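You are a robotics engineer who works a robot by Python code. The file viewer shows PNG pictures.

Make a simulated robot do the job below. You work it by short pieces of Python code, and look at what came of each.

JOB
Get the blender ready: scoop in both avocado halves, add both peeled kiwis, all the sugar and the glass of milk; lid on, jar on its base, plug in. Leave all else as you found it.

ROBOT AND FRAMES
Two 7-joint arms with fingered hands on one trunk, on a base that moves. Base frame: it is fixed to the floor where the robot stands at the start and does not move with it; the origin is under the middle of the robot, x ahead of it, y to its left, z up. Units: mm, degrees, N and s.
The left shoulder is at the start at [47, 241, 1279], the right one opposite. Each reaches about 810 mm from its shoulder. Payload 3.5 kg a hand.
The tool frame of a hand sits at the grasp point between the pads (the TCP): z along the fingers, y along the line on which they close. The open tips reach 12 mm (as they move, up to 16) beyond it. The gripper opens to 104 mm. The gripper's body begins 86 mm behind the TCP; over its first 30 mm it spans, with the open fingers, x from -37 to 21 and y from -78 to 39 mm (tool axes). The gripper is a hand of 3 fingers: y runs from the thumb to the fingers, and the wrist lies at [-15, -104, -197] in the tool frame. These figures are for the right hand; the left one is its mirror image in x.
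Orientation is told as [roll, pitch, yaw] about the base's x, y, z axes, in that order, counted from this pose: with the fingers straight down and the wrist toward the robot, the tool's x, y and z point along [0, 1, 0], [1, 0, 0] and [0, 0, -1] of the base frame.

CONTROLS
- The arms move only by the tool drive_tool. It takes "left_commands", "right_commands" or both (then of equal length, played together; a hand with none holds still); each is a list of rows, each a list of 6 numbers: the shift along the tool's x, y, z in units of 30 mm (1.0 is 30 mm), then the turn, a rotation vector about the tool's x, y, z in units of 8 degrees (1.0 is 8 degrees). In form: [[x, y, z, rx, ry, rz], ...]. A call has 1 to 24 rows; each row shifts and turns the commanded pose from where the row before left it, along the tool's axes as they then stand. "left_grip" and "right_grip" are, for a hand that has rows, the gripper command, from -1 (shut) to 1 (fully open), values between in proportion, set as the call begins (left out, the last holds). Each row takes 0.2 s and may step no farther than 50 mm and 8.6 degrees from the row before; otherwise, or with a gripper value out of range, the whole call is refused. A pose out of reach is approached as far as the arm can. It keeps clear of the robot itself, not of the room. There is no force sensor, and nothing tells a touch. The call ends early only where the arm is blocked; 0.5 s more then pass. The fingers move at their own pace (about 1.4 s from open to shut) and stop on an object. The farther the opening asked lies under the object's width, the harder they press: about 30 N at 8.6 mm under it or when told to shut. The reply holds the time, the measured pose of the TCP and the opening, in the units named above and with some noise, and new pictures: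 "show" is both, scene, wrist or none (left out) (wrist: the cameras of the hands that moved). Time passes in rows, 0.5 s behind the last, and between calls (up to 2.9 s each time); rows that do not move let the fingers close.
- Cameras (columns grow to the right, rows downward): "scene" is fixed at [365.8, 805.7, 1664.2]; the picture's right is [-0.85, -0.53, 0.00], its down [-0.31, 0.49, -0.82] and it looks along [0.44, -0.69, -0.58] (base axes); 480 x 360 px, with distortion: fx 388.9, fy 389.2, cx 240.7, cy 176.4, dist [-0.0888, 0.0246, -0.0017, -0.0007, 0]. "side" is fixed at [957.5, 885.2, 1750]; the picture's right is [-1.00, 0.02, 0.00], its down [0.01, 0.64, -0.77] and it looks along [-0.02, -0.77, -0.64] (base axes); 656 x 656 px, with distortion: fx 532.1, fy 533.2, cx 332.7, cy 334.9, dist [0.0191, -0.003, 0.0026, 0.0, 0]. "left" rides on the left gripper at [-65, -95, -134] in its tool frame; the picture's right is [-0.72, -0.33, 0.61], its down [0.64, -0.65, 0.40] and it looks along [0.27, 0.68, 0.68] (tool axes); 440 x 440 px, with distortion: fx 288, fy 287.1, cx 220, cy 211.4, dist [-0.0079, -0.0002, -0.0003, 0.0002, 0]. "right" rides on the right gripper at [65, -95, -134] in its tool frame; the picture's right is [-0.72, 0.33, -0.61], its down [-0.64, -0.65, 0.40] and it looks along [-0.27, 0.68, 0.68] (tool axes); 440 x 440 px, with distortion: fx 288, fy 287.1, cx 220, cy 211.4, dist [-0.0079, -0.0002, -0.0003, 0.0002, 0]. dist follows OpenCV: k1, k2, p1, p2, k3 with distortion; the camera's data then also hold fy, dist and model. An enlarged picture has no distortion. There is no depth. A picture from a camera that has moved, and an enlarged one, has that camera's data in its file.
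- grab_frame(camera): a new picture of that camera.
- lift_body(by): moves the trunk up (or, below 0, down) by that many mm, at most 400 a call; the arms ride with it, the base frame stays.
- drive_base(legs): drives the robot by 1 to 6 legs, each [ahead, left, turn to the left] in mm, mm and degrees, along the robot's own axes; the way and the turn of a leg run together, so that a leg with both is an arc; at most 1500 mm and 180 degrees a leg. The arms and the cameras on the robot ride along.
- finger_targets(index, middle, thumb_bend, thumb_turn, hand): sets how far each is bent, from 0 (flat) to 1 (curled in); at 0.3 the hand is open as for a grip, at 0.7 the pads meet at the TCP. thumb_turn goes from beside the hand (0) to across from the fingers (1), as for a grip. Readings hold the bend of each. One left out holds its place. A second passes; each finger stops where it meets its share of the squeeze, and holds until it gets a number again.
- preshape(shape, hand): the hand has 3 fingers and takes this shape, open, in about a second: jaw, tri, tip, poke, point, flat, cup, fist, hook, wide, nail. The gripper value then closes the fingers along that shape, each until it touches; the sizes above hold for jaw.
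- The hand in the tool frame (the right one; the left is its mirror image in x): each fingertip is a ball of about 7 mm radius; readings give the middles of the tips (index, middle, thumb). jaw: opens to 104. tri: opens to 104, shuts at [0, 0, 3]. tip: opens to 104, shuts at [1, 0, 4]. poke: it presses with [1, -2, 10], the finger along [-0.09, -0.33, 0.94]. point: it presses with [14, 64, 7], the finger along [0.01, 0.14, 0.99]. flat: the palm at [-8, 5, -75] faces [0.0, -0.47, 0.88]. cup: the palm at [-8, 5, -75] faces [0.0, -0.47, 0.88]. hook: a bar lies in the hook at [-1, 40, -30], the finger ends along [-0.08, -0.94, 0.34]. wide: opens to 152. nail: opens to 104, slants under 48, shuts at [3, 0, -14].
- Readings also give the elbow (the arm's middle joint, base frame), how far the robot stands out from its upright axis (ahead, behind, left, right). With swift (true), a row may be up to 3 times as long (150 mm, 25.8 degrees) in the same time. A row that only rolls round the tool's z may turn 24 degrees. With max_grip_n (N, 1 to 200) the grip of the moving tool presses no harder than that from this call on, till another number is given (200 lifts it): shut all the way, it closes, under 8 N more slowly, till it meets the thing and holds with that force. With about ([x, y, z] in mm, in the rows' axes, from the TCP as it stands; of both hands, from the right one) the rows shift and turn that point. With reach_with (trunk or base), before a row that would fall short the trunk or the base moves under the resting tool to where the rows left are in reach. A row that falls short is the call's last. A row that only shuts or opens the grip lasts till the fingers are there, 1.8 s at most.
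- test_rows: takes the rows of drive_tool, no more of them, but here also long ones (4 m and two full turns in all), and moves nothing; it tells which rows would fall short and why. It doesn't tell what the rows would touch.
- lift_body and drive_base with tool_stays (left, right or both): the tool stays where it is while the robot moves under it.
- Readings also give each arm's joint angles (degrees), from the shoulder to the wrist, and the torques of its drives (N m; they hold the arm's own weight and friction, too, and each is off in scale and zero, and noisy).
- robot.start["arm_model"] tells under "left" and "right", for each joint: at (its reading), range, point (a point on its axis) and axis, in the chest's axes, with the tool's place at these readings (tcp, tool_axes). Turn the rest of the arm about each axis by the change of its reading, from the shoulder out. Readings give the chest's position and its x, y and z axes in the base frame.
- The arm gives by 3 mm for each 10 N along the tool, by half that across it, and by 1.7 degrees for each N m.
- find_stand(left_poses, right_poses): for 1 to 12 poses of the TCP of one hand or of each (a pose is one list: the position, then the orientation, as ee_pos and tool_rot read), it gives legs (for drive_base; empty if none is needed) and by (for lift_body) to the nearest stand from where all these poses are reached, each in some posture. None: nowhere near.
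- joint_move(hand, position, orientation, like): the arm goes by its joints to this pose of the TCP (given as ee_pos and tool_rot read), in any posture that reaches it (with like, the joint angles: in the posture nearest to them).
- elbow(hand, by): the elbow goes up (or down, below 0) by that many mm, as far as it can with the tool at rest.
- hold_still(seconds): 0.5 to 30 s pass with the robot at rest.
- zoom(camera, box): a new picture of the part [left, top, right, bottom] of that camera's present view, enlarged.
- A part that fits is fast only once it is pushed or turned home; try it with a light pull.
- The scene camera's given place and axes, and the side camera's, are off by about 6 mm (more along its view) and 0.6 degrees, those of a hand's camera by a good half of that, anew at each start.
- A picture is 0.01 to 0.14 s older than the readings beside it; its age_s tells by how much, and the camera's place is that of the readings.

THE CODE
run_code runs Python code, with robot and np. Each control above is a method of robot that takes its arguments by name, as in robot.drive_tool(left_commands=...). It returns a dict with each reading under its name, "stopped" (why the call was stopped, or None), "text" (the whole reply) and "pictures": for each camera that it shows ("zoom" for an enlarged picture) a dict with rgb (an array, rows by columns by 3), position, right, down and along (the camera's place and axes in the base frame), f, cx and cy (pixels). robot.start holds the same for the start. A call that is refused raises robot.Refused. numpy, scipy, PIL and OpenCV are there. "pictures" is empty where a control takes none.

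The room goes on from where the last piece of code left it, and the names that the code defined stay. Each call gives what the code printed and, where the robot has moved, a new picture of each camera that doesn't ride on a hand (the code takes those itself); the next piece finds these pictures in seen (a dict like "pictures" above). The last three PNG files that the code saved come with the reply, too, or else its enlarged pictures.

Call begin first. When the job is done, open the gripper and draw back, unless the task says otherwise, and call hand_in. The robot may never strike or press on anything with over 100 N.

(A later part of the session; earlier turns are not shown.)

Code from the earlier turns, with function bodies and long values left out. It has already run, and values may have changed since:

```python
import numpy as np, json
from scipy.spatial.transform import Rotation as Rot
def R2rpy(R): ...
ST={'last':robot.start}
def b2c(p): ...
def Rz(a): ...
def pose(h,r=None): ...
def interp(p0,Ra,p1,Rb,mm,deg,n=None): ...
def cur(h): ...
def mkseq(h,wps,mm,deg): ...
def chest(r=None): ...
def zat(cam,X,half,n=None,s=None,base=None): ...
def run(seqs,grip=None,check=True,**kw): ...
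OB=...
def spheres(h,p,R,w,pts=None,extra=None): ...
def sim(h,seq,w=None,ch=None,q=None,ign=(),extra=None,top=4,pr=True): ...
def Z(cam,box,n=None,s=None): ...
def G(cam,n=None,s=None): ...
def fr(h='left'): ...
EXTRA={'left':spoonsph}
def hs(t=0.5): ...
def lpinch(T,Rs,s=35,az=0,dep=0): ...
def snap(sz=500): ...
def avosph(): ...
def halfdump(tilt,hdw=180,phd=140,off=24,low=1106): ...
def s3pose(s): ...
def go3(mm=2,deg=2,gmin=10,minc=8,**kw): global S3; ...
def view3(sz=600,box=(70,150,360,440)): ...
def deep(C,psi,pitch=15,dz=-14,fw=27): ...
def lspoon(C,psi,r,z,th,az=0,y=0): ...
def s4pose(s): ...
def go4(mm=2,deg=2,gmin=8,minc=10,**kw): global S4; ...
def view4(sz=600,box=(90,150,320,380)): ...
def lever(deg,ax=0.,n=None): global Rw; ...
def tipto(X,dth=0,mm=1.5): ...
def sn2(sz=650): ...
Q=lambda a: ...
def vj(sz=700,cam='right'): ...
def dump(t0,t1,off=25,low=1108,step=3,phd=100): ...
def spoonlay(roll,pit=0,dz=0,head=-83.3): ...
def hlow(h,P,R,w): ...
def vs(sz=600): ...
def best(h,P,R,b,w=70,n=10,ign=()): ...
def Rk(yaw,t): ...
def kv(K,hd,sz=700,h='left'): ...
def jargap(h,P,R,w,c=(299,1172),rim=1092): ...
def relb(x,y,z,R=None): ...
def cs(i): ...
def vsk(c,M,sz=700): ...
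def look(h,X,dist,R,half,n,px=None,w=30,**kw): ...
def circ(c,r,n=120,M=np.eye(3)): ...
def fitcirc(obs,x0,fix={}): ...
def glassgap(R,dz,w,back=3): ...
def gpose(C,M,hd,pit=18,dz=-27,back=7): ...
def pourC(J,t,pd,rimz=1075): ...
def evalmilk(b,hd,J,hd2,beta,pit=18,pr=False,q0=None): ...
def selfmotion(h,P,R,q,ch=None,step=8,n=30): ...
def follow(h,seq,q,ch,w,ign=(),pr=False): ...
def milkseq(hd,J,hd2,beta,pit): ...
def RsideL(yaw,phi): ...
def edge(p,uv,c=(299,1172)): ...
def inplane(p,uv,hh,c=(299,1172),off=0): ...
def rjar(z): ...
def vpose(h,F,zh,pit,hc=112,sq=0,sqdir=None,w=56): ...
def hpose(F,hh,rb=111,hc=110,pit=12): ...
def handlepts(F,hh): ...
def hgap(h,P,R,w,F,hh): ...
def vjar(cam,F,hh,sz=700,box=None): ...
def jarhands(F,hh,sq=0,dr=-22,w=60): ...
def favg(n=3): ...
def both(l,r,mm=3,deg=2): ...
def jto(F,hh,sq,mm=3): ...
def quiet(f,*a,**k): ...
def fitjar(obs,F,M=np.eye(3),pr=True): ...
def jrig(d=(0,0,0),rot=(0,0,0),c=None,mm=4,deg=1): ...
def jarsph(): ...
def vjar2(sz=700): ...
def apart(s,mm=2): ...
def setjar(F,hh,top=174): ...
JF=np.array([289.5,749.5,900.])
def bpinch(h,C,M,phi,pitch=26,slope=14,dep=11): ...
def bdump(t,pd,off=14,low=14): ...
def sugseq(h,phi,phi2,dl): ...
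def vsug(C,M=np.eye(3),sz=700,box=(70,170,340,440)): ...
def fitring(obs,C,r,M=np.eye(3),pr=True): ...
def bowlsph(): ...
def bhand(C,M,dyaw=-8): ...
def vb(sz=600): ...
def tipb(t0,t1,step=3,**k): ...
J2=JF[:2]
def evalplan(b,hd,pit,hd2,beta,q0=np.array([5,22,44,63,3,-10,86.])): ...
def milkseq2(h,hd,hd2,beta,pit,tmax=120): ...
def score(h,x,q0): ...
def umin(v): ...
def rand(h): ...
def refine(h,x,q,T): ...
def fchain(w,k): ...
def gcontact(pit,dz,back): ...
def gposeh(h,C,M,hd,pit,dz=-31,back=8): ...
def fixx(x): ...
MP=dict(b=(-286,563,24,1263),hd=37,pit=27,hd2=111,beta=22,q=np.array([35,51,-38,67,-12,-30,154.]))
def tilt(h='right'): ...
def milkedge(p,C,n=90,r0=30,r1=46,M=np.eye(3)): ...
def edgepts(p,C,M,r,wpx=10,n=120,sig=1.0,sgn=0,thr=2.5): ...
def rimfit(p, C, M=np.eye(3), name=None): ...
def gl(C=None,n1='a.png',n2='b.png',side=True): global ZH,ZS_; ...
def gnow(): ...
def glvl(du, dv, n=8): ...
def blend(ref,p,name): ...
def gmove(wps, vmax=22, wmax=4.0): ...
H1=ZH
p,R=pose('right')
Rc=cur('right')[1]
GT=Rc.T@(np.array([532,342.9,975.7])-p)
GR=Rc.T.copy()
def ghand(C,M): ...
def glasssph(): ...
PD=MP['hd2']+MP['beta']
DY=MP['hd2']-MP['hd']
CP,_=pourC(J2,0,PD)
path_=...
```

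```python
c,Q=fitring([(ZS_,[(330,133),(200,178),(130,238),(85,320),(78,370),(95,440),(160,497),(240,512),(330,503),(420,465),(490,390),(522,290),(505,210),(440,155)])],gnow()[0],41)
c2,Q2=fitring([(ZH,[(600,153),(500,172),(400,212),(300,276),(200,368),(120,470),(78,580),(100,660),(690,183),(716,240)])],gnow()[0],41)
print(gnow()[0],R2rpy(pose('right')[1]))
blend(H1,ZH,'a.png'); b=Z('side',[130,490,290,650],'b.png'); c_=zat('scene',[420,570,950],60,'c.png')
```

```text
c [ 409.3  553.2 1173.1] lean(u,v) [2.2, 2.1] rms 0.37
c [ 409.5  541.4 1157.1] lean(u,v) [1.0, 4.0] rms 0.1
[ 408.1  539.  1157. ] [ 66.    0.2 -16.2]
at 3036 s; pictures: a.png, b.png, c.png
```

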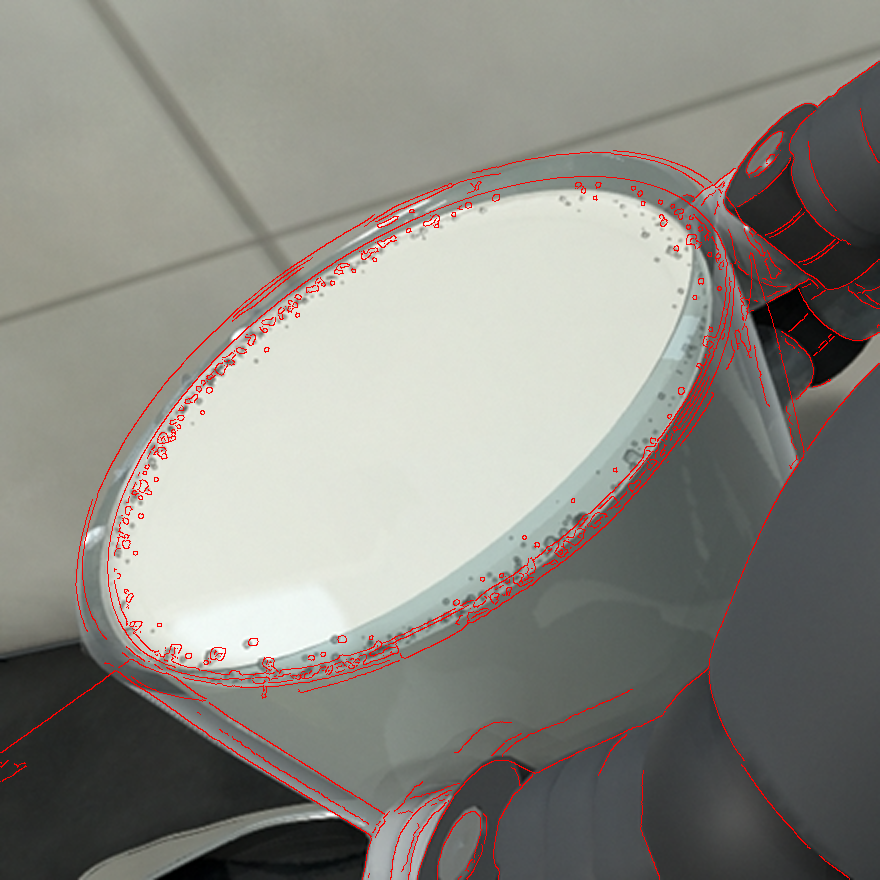

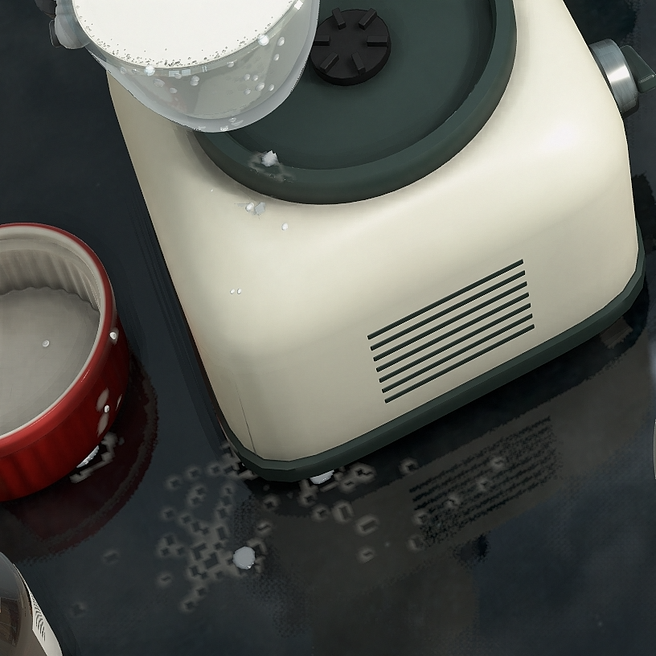

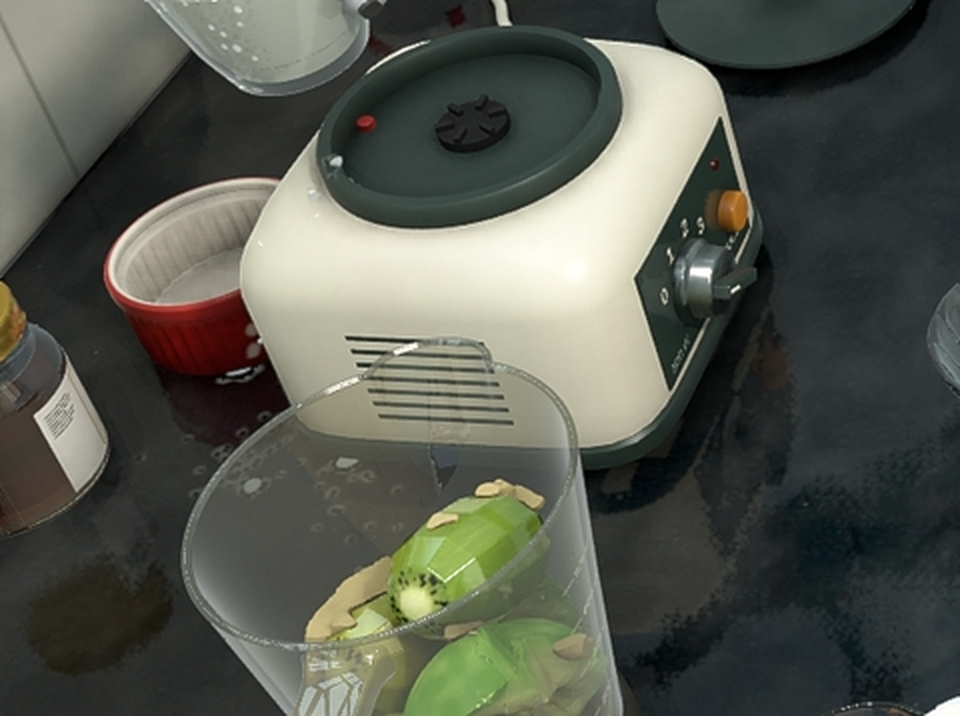

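```python
glvl(1.0,3.7,n=14); hs(1.5); print(tilt()); fr('right'); gl(gnow()[0]); c=zat('scene',gnow()[0]-[0,0,25],36,'c.png')
```

```text
(array([ 0.1, -0.2, -0.1]), array([1.2, 0.6, 0.4]))
70.5 [[5.3, 41.9, 7.2], [-11.5, 36.8, 3.5], [-0.4, -38.8, 2.2]] [0.39, 0.48, 0.46, 1.0]
milk [ 409.2  541.7 1154.9] [ 0.6 -0.8] | rim [ 409.4  541.9 1156.7] [ 0.2 -0.2] 93
milk [ 408.5  544.8 1161. ] [ 0.1 -1.4] | rim [ 408.3  544.2 1162.3] [ 0.1 -1.5] 113
at 3040 s; pictures: scene, side, a.png, b.png, c.png
```

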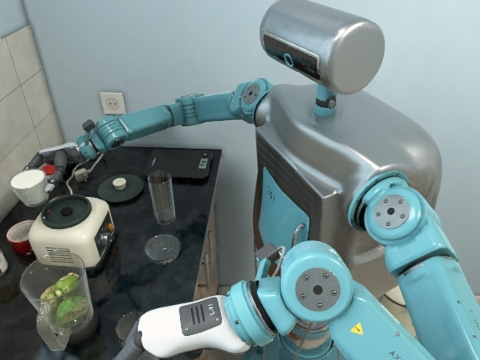

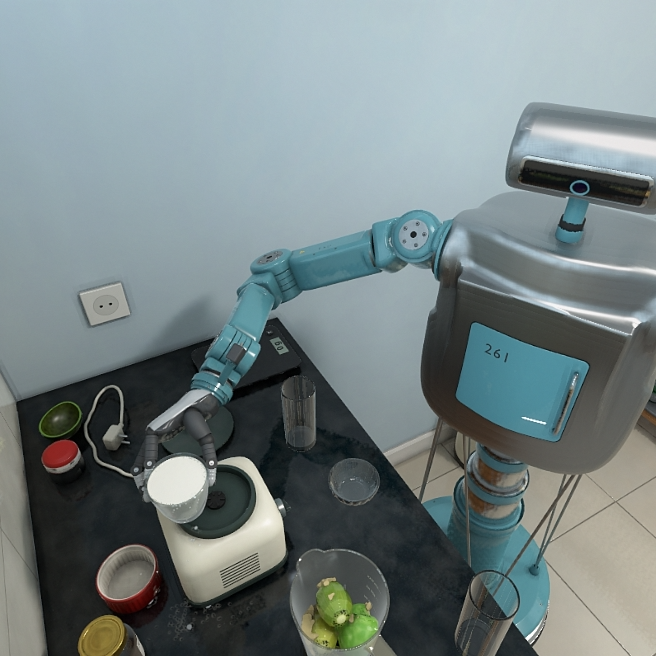

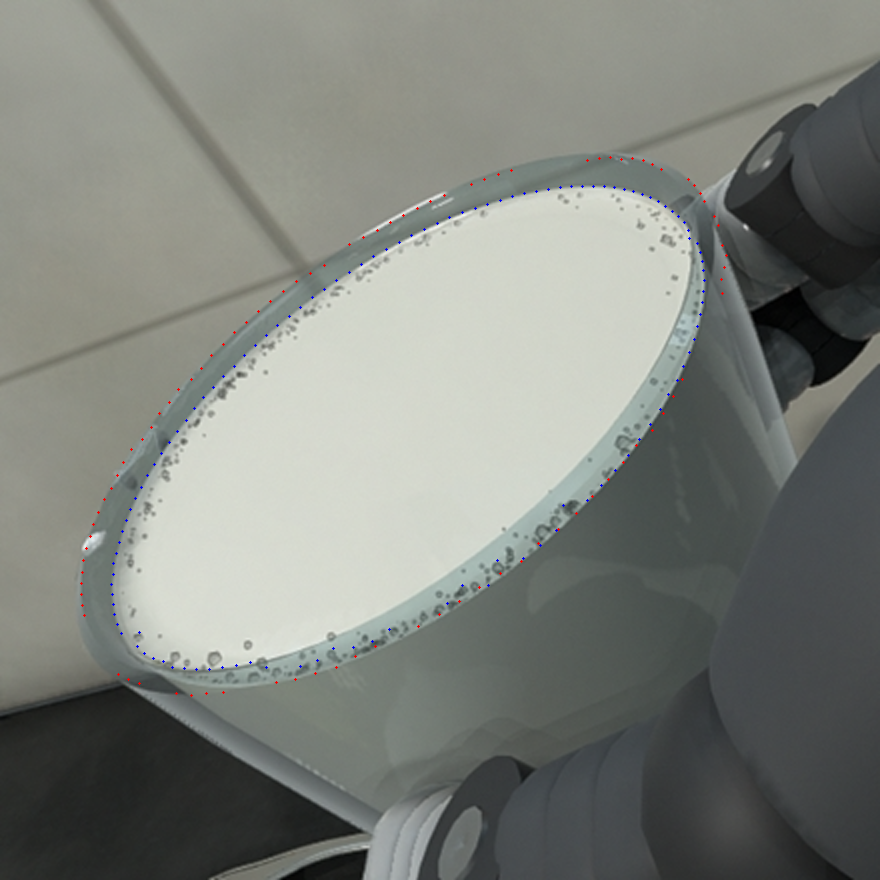

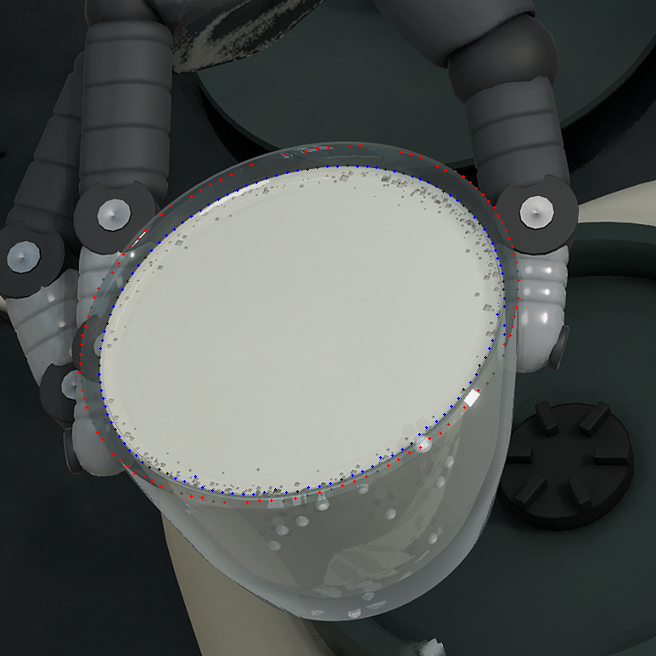

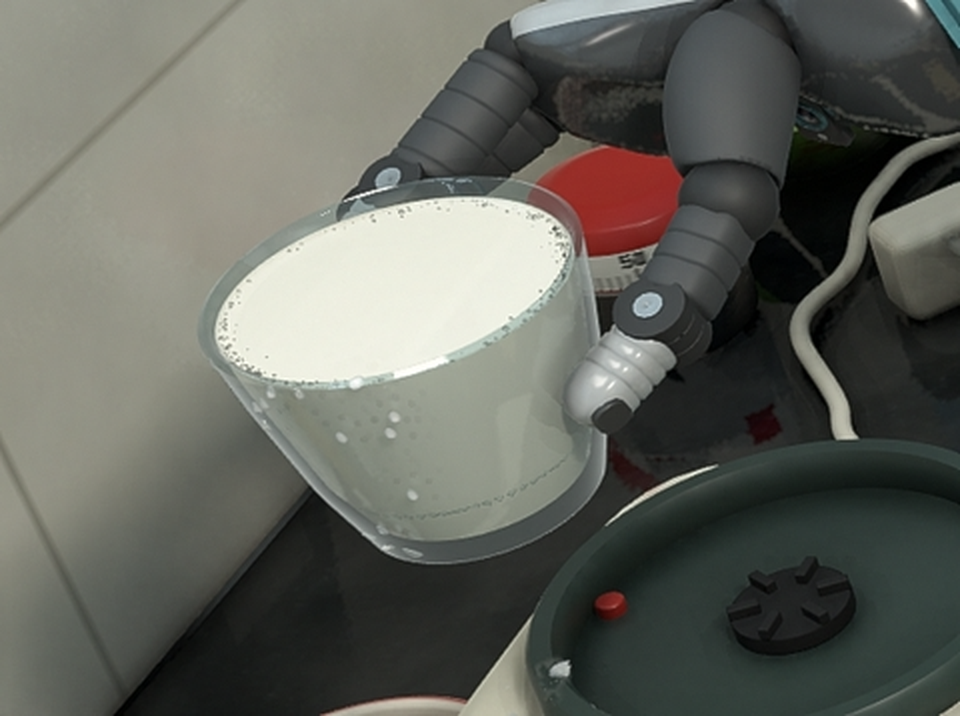

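```python
p,R=pose('right'); Rc=cur('right')[1]; GT=Rc.T@(np.array([409.3,541.9,1155.9])-p); GR=Rc.T@Rz(DY*.5); print(GT)
def bias(yaw,b=-1.5): return Rot.from_rotvec(Rz(MP['hd']+yaw)[:,1]*np.radians(b)).as_matrix()@Rz(yaw)
glvl(1.5*np.cos(np.radians(74)),1.5*np.sin(np.radians(74)))
C0=gnow()[0]; T0f=np.array(ST['last']['right_fingertips'])
for s in np.linspace(0,1,6)[1:]:
    gmove([ghand(C0*(1-s)+(CP+[0,0,6])*s,bias(DY*(.5+.5*s)))],vmax=22,wmax=4); d=np.abs(np.array(ST['last']['right_fingertips'])-T0f).max()
    print(round(s,1),tilt(),round(d,1),np.round(ST['last']['right_joint angles']),chest()[0].round()); c,Q=gl(gnow()[0],side=False)
    if d>1.8: break
fr('right'); b=zat('side',gnow()[0]-[0,0,50],75,'b.png'); c=zat('scene',gnow()[0]-[0,0,60],60,'c.png')
```

```text
[28.6  1.2  0.9]
0.2 (array([ 0.1, -0.5, -0.3]), array([0.3, 0.1, 1. ])) 0.0 [ 46.  60. -42. 103.  40. -26. 108.] [-259.  575. 1262.]
milk [ 388.4  579.4 1156.6] [-0.2 -0.5] | rim [ 388.7  579.4 1158.5] [-0.2 -0.3] 93
0.4 (array([ 0.2, -0.3, -0.2]), array([-0.1, -1. ,  0.7])) 1.0 [ 53.  58. -49. 101.  51. -23.  98.] [-259.  575. 1262.]
milk [ 366.6  617.7 1157.4] [ 0.4 -0.2] | rim [ 366.8  617.7 1159.4] [0.3 0.2] 98
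0.6 (array([ 0.3, -0.2, -0.1]), array([ 1.3, -1.5,  1.3])) 1.0 [ 60.  55. -58.  98.  63. -20.  88.] [-259.  575. 1262.]
milk [ 346.3  656.5 1158.1] [ 0.3 -0. ] | rim [ 346.5  656.4 1160. ] [0.1 0.2] 98
0.8 (array([ 0.4, -0.3, -0.2]), array([ 0.6, -0.1,  1.5])) 1.0 [ 66.  51. -64.  94.  79. -19.  71.] [-259.  575. 1262.]
milk [ 325.6  696.8 1159.2] [ 0.1 -0.7] | rim [ 325.7  696.7 1160.9] [0.3 0. ] 78
1.0 (array([ 0.6, -0.3, -0.5]), array([2. , 0.2, 2. ])) 1.0 [ 67.  44. -63.  90.  93. -22.  55.] [-259.  575. 1262.]
milk [ 303.8  734.8 1159.8] [0.4 0.3] | rim [ 304.1  735.3 1161.4] [0.2 0.7] 87
70.6 [[5.3, 41.9, 7.2], [-11.5, 36.8, 3.5], [-1.2, -38.3, 3.2]] [0.39, 0.48, 0.46, 1.0]
at 3065 s; pictures: scene, side, a.png, b.png, c.png
```

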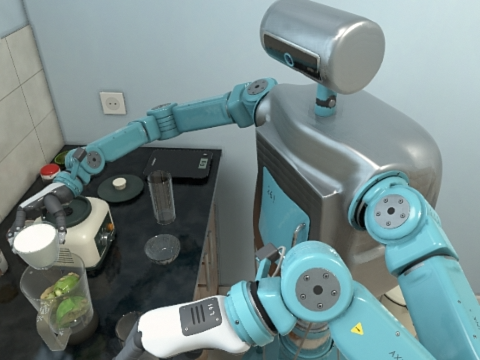

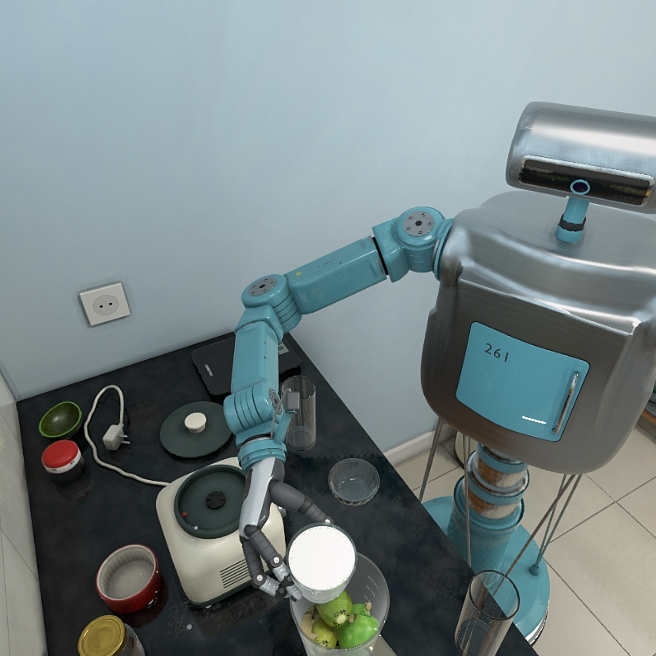

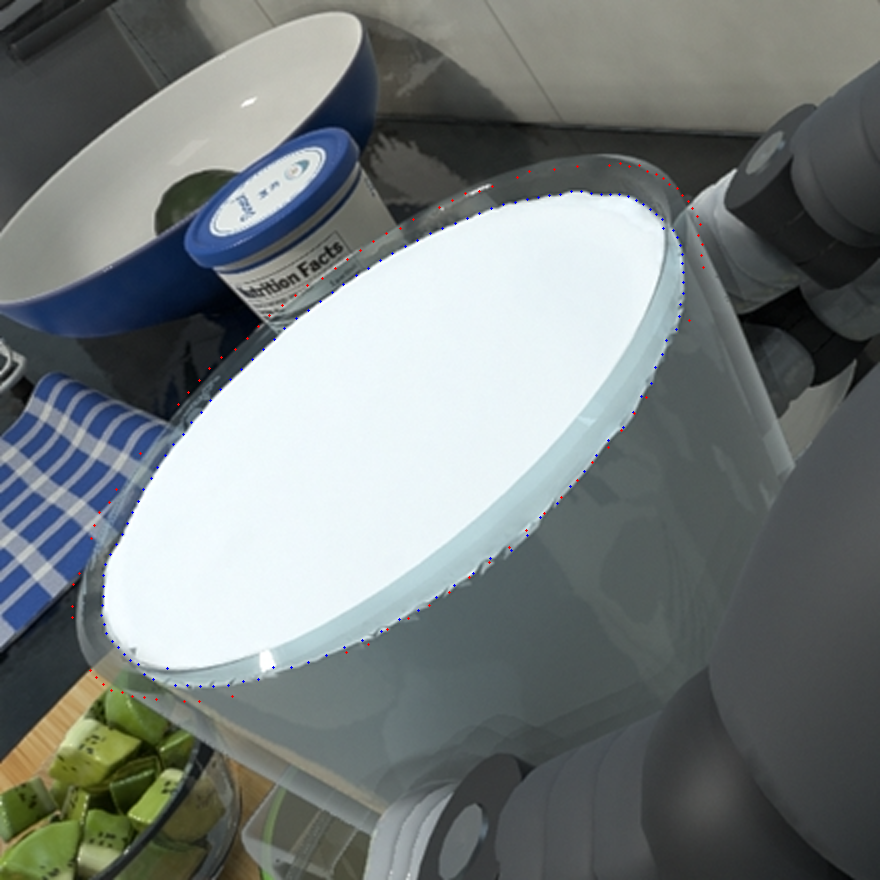

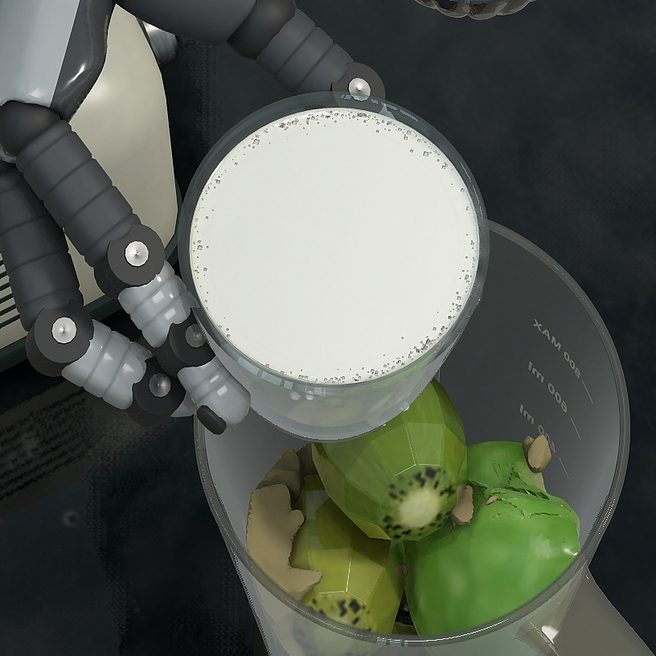

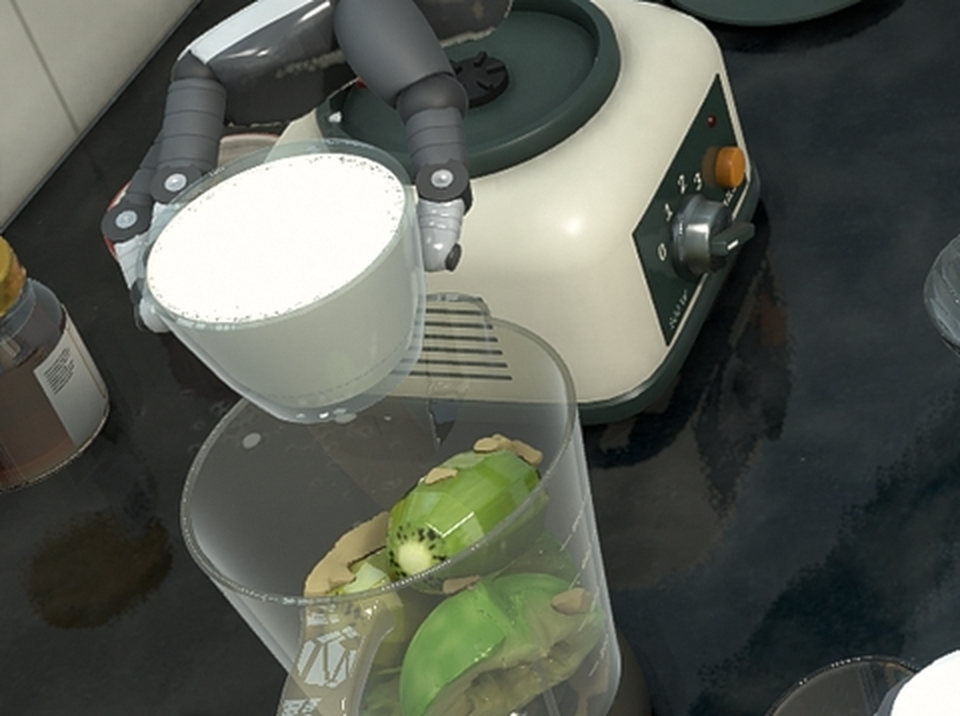

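```python
p,R=pose('right'); Rc=cur('right')[1]; GT=Rc.T@(np.array([304.1,735.3,1160.6])-p); GR=Rc.T@Rz(DY); print(GT)
def pourM(t):
    d=Rz(PD)[:,0]; M=Rot.from_rotvec(Rz(PD)[:,1]*np.radians(t)).as_matrix(); tr=np.radians(t)
    s=np.interp(t,[0,30,45,60,75,90,120],[20,13,11,10,7,0,-10]); foot=66*np.cos(tr)-14*np.sin(tr)
    L=np.array([J2[0],J2[1],1075+12+np.logaddexp(foot/3,0)*3])+d*s
    return ghand(L-M@(d*41),M@Rz(DY))
def pourto(t0,t1,n=24,e0=True,e1=True):
    x=np.linspace(0,1,n+1); v=np.ones(n)
    if e0: v[:3]*=[.25,.5,.75]
    if e1: v[-3:]*=[.75,.5,.25]
    s=np.cumsum(v)/v.sum(); return [pourM(t0+(t1-t0)*k) for k in s]
sim('right',[pourM(t) for t in range(0,126,5)],w=74,extra=glasssph(),top=4)
gmove([pourM(0)])
run({'right':pourto(0,25,20)}); print(tilt()); fr('right')
a=zat('side',[JF[0],JF[1],1075],95,'a.png'); b=zat('scene',[JF[0],JF[1],1075],65,'b.png'); c=G('right','c.png',2)
```

```text
[28.8 -0.1  2.4]
right ikerr 0.2 q [ 101.9   11.7 -103.8   98.5   19.9  -93.    50.1] elb [ 144.3  453.  1290. ] [('jar', (12, 0, 61)), ('spout', (12, 0, 66)), ('jhandle', (63, 15, 42)), ('glassB', (67, 0, 76))]
(array([ 0.7, -0.5, -0.3]), array([1.1, 0.6, 1.9]))
70.6 [[5.3, 41.9, 7.2], [-11.5, 36.8, 3.5], [-1.2, -38.3, 3.2]] [0.39, 0.48, 0.46, 1.0]
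at 3071 s; pictures: scene, side, a.png, b.png, c.png
```

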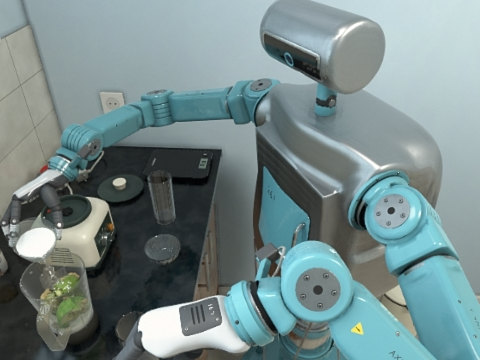

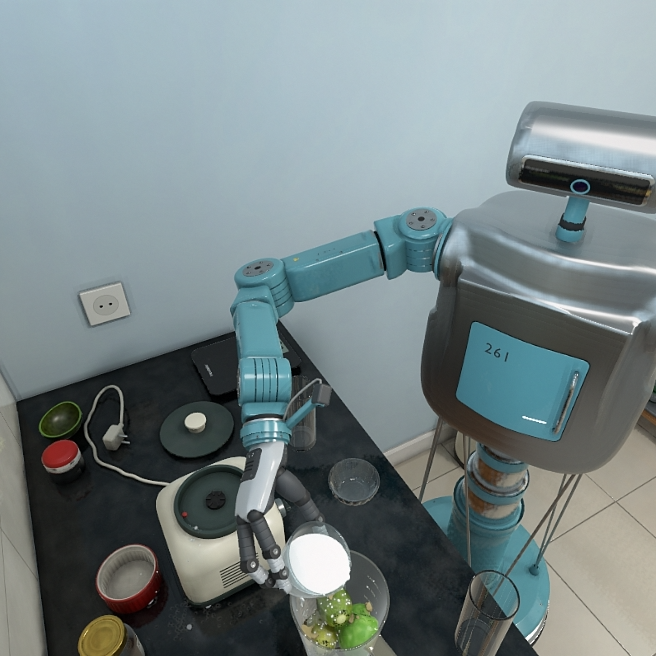

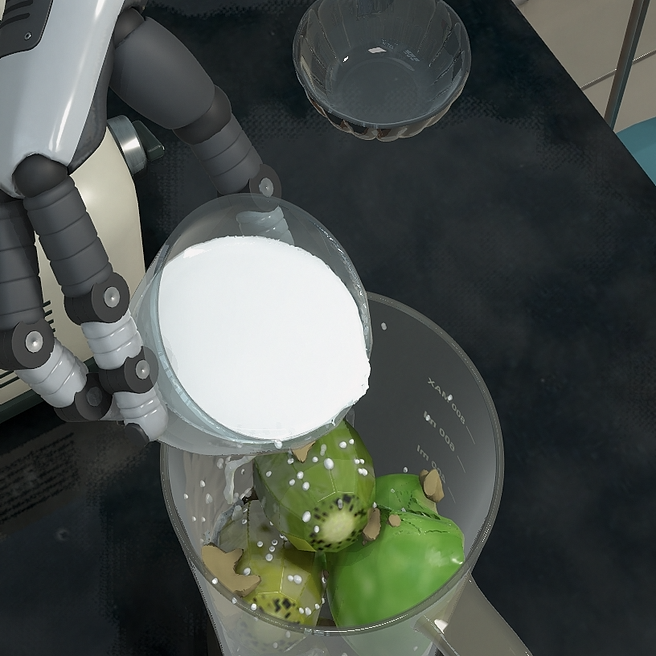

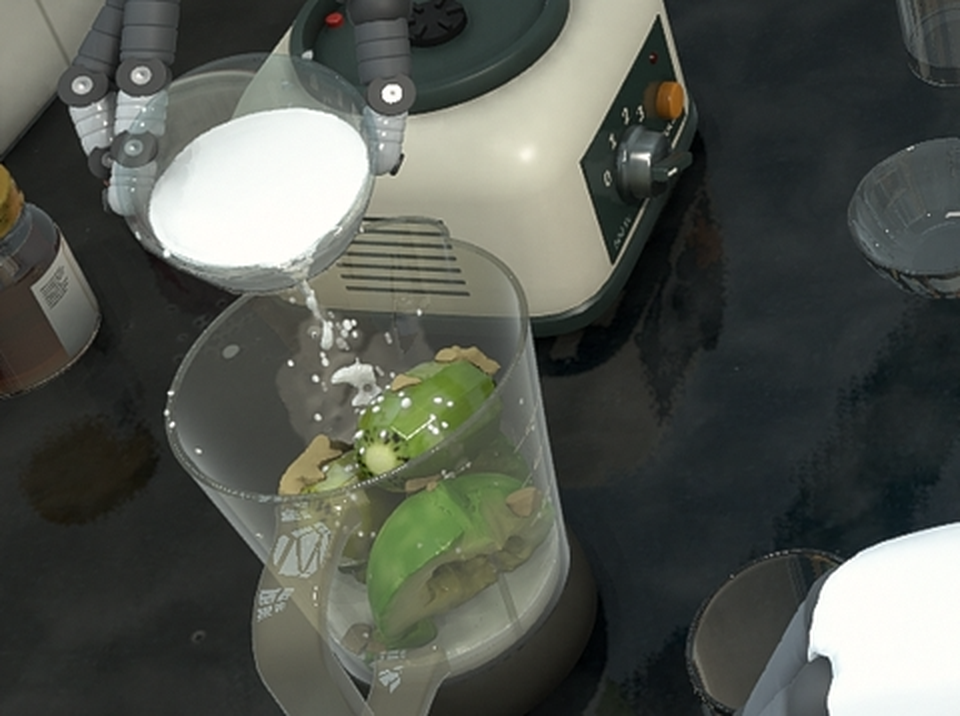

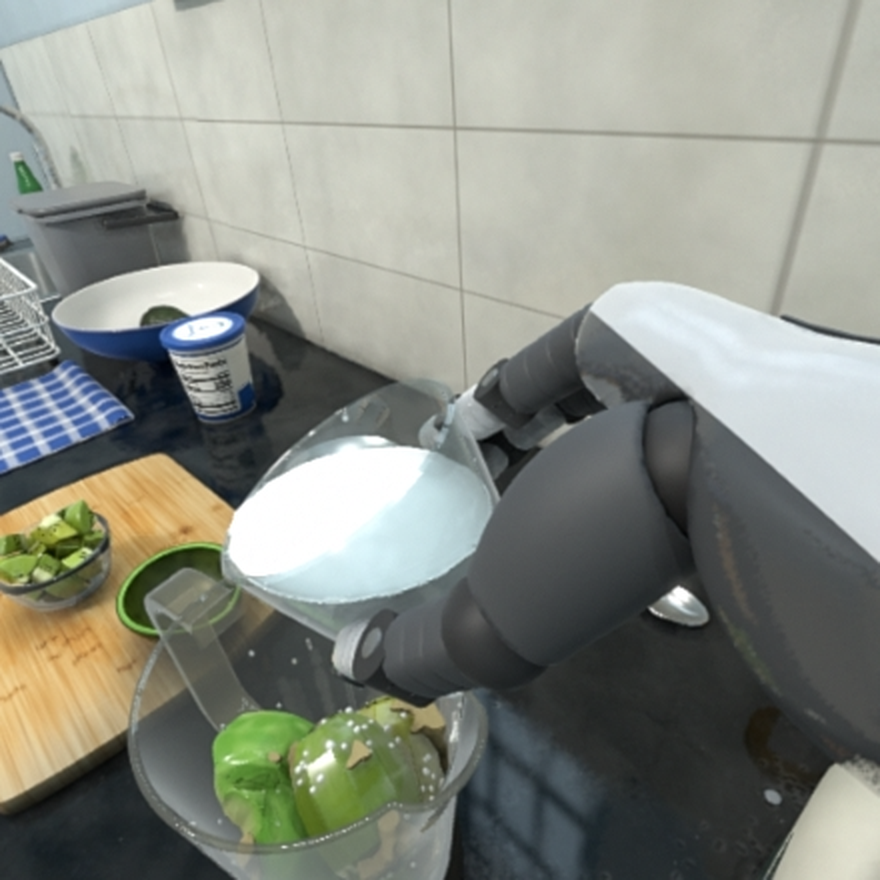

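```python
def jarwall():
    a=np.linspace(0,2*np.pi,120); out=[]
    for z in (1073,1065,1055,1045): 
        r=60-(1073-z)*.07; out.append(np.c_[JF[0]+r*np.cos(a),JF[1]+r*np.sin(a),np.full(120,z)])
    sp=np.array(OB['spout'][:2]); out.append(np.c_[sp[0]+18*np.cos(a),sp[1]+18*np.sin(a),np.full(120,1074)][::4]); return np.vstack(out)
JW=jarwall()
def gsurf(): return np.array([np.r_[GT+GR@[r0*np.cos(a),r0*np.sin(a),z],0] for z,r0 in zip([-66,-58,-45,-30,-15,0],[27,30,33.8,36.8,39.1,41]) for a in np.arange(36)*np.pi/18])
def pourP(t,s,dz):
    d=Rz(PD)[:,0]; M=Rot.from_rotvec(Rz(PD)[:,1]*np.radians(t)).as_matrix(); tr=np.radians(t); foot=66*np.cos(tr)-14*np.sin(tr)
    L=np.array([J2[0],J2[1],1075+dz+np.logaddexp(foot/3,0)*3])+d*s; return ghand(L-M@(d*41),M@Rz(DY))
def jgap(P,R):
    S=spheres('right',P,R,76); A=np.r_[gsurf()]; A=P+A[:,:3]@R.T
    return round((np.linalg.norm(S[:,None,:3]-JW,axis=2).min(1)-S[:,3]).min()-1.5),round(np.linalg.norm(A[:,None]-JW,axis=2).min()-1.5)
for t,s in ((25,28),(35,28),(45,28),(55,28),(65,27),(75,22),(85,14),(95,6),(110,0),(125,0)): print(t,s,[(dz,jgap(*pourP(t,s,dz))) for dz in (12,6,0,-6,-12)])
```

```text
25 28 [(12, (49, 17)), (6, (44, 12)), (0, (38, 6)), (-6, (32, 1)), (-12, (26, 2))]
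35 28 [(12, (48, 16)), (6, (43, 10)), (0, (37, 5)), (-6, (31, 0)), (-12, (26, 2))]
45 28 [(12, (47, 15)), (6, (41, 9)), (0, (35, 4)), (-6, (30, -1)), (-12, (24, 0))]
55 28 [(12, (44, 14)), (6, (38, 9)), (0, (33, 3)), (-6, (27, 1)), (-12, (21, 1))]
65 27 [(12, (40, 14)), (6, (34, 9)), (0, (29, 3)), (-6, (23, 0)), (-12, (18, 2))]
75 22 [(12, (36, 14)), (6, (30, 8)), (0, (24, 4)), (-6, (19, -1)), (-12, (14, 1))]
85 14 [(12, (36, 18)), (6, (31, 13)), (0, (25, 7)), (-6, (20, 2)), (-12, (14, 1))]
95 6 [(12, (40, 23)), (6, (34, 18)), (0, (29, 13)), (-6, (23, 7)), (-12, (18, 2))]
110 0 [(12, (46, 28)), (6, (40, 24)), (0, (35, 18)), (-6, (29, 13)), (-12, (23, 8))]
125 0 [(12, (49, 32)), (6, (43, 27)), (0, (37, 24)), (-6, (32, 20)), (-12, (26, 16))]
at 3071 s; pictures: none, as the robot has not moved
```

```python
SS=([0,25,45,60,75,85,95,110,125],[20,32,32,29,22,14,6,0,0])
def pourM(t): return pourP(t,np.interp(t,*SS),7)
print([jgap(*pourM(t)) for t in (25,35,45,55,65,75)])
P,R=cur('right'); run({'right':interp(P,R,*pourM(25),3,2)+pourto(25,42,14,e1=False)}); print(tilt()); fr('right')
a=zat('side',[JF[0],JF[1],1075],95,'a.png'); b=zat('scene',[JF[0],JF[1],1075],65,'b.png'); c=G('right','c.png',2)
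```

```text
[(45, 14), (44, 13), (42, 11), (39, 10), (35, 9), (31, 9)]
(array([ 0.5, -0.3, -0.2]), array([ 0.5, -0.8,  0.4]))
70.6 [[5.3, 41.9, 7.2], [-11.5, 36.8, 3.5], [-1.2, -38.3, 3.2]] [0.39, 0.48, 0.46, 1.0]
at 3080 s; pictures: scene, side, a.png, b.png, c.png
```

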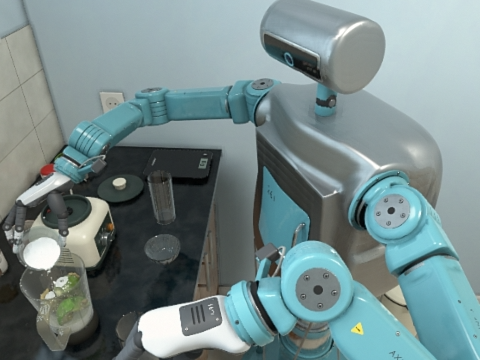

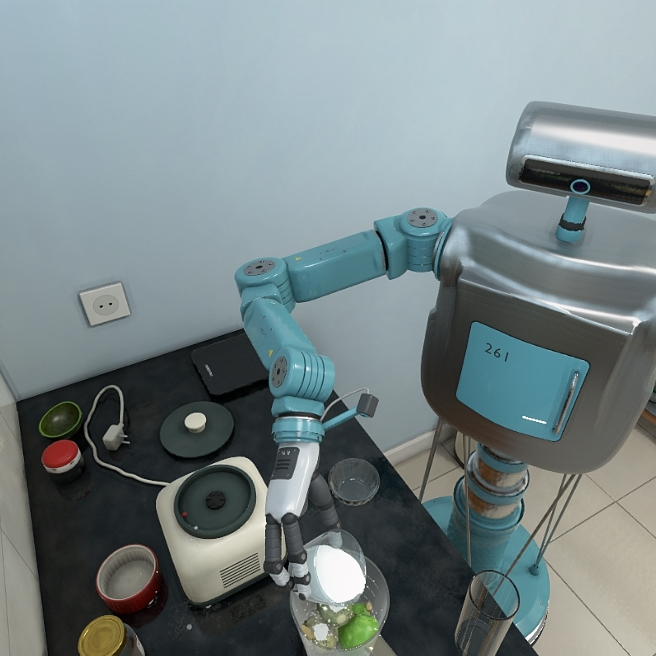

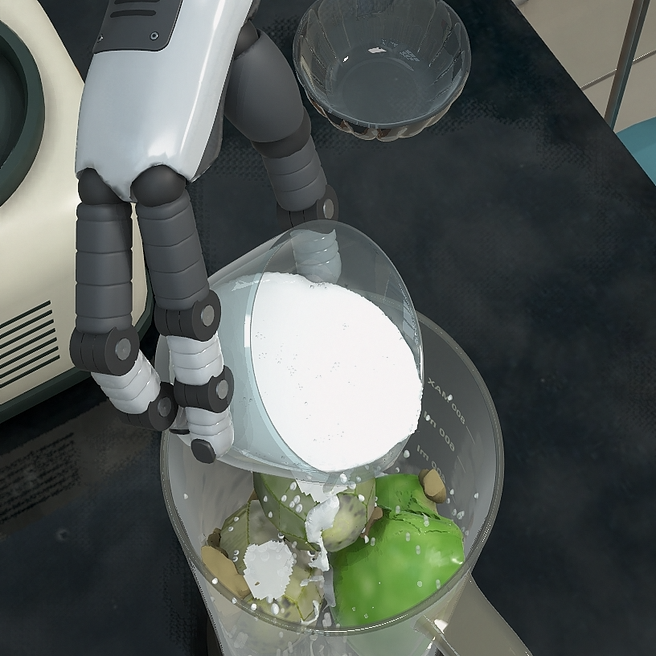

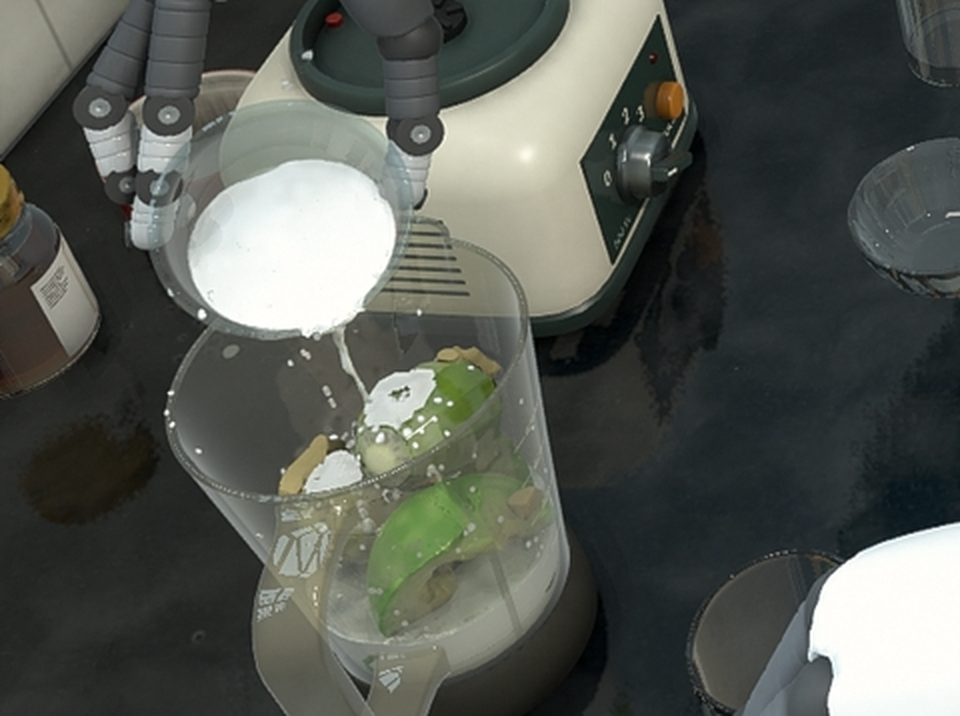

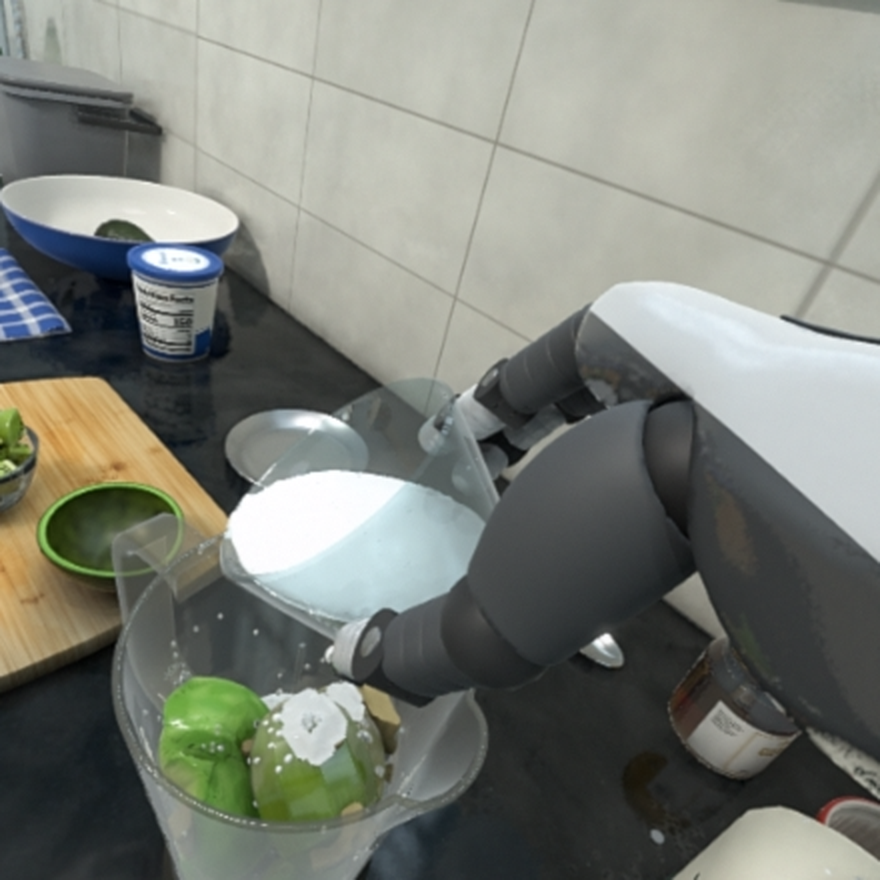

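```python
run({'right':pourto(42,62,16,e1=False)}); print(tilt()); fr('right')
a=zat('side',[JF[0],JF[1],1075],95,'a.png'); b=zat('scene',[JF[0],JF[1],1075],65,'b.png'); c=G('right','c.png',2)
```

```text
(array([ 0.7, -0.3, -0. ]), array([ 0.1,  0.6, -0.3]))
68.9 [[5.3, 41.9, 7.2], [-11.4, 34.9, 4.2], [0.0, -39.2, 2.6]] [0.39, 0.49, 0.47, 0.99]
at 3088 s; pictures: scene, side, a.png, b.png, c.png
```

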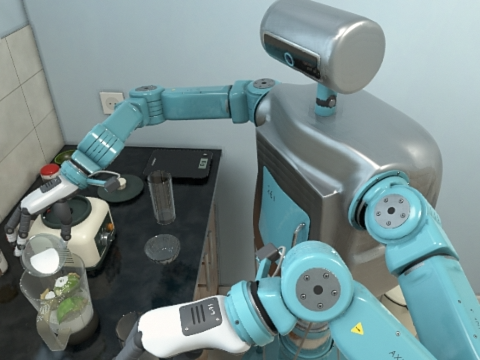

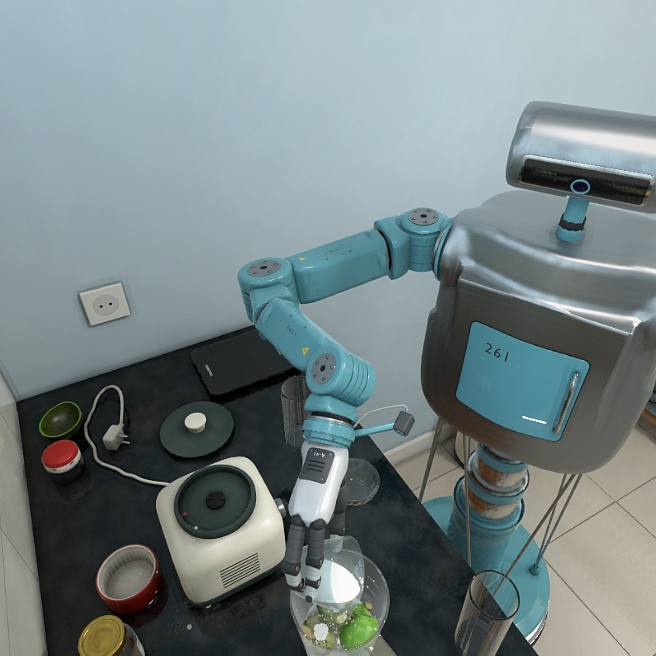

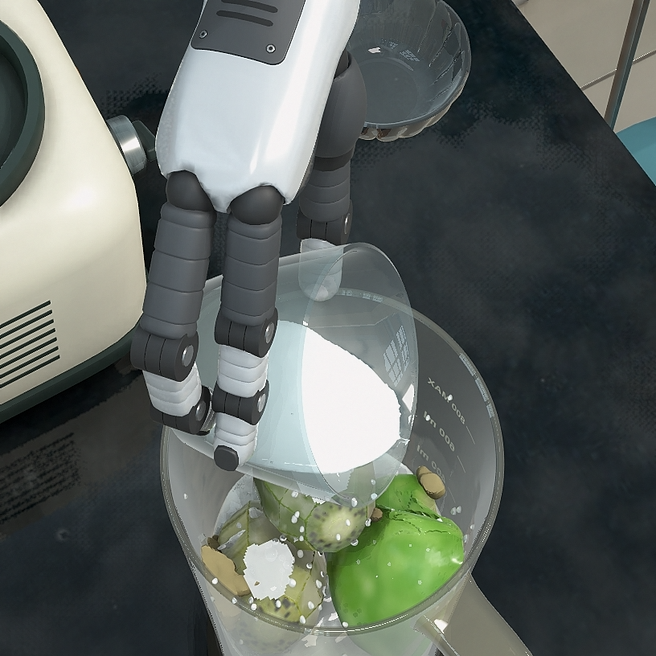

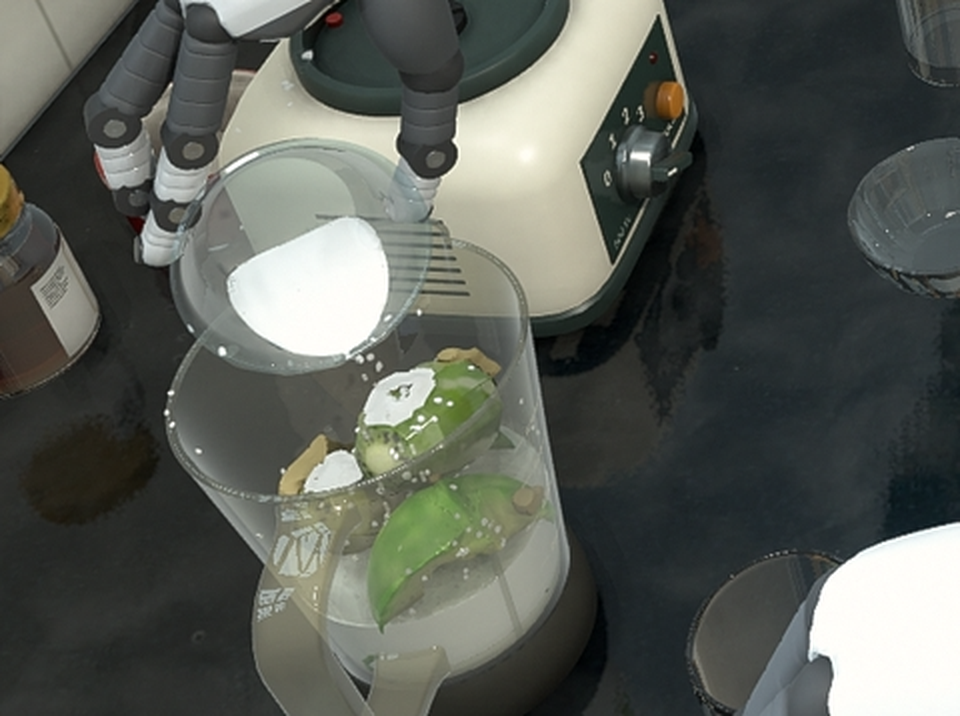

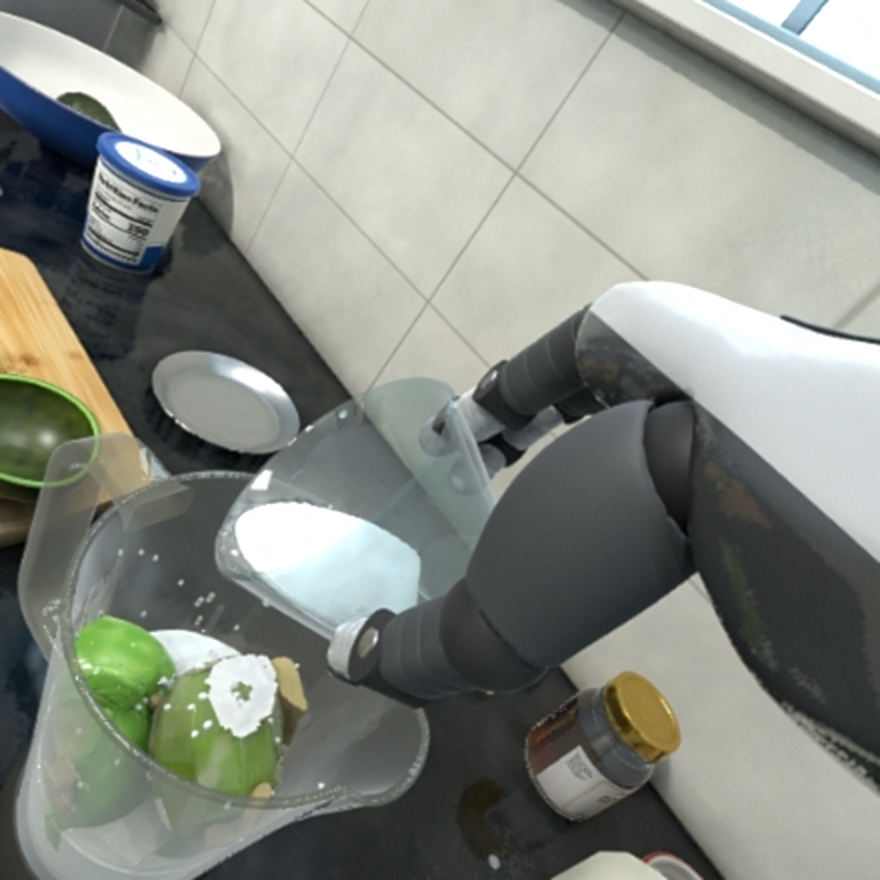

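```python
run({'right':pourto(62,112,24)}); print(tilt()); fr('right'); hs(2); fr('right')
a=zat('side',[JF[0],JF[1],1075],95,'a.png'); b=zat('scene',[JF[0],JF[1],1075],65,'b.png'); c=Z('right',[60,150,290,380],'c.png')
```

```text
(array([ 0.8, -0.7, -0.1]), array([ 1. ,  0.2, -0.1]))
68.6 [[5.8, 41.8, 7.0], [-11.4, 34.9, 4.2], [0.1, -38.0, 3.0]] [0.39, 0.48, 0.47, 1.0]
69.2 [[5.8, 41.8, 7.0], [-11.4, 34.9, 4.2], [0.9, -38.4, 3.2]] [0.39, 0.49, 0.46, 0.99]
at 3099 s; pictures: scene, side, a.png, b.png, c.png
```

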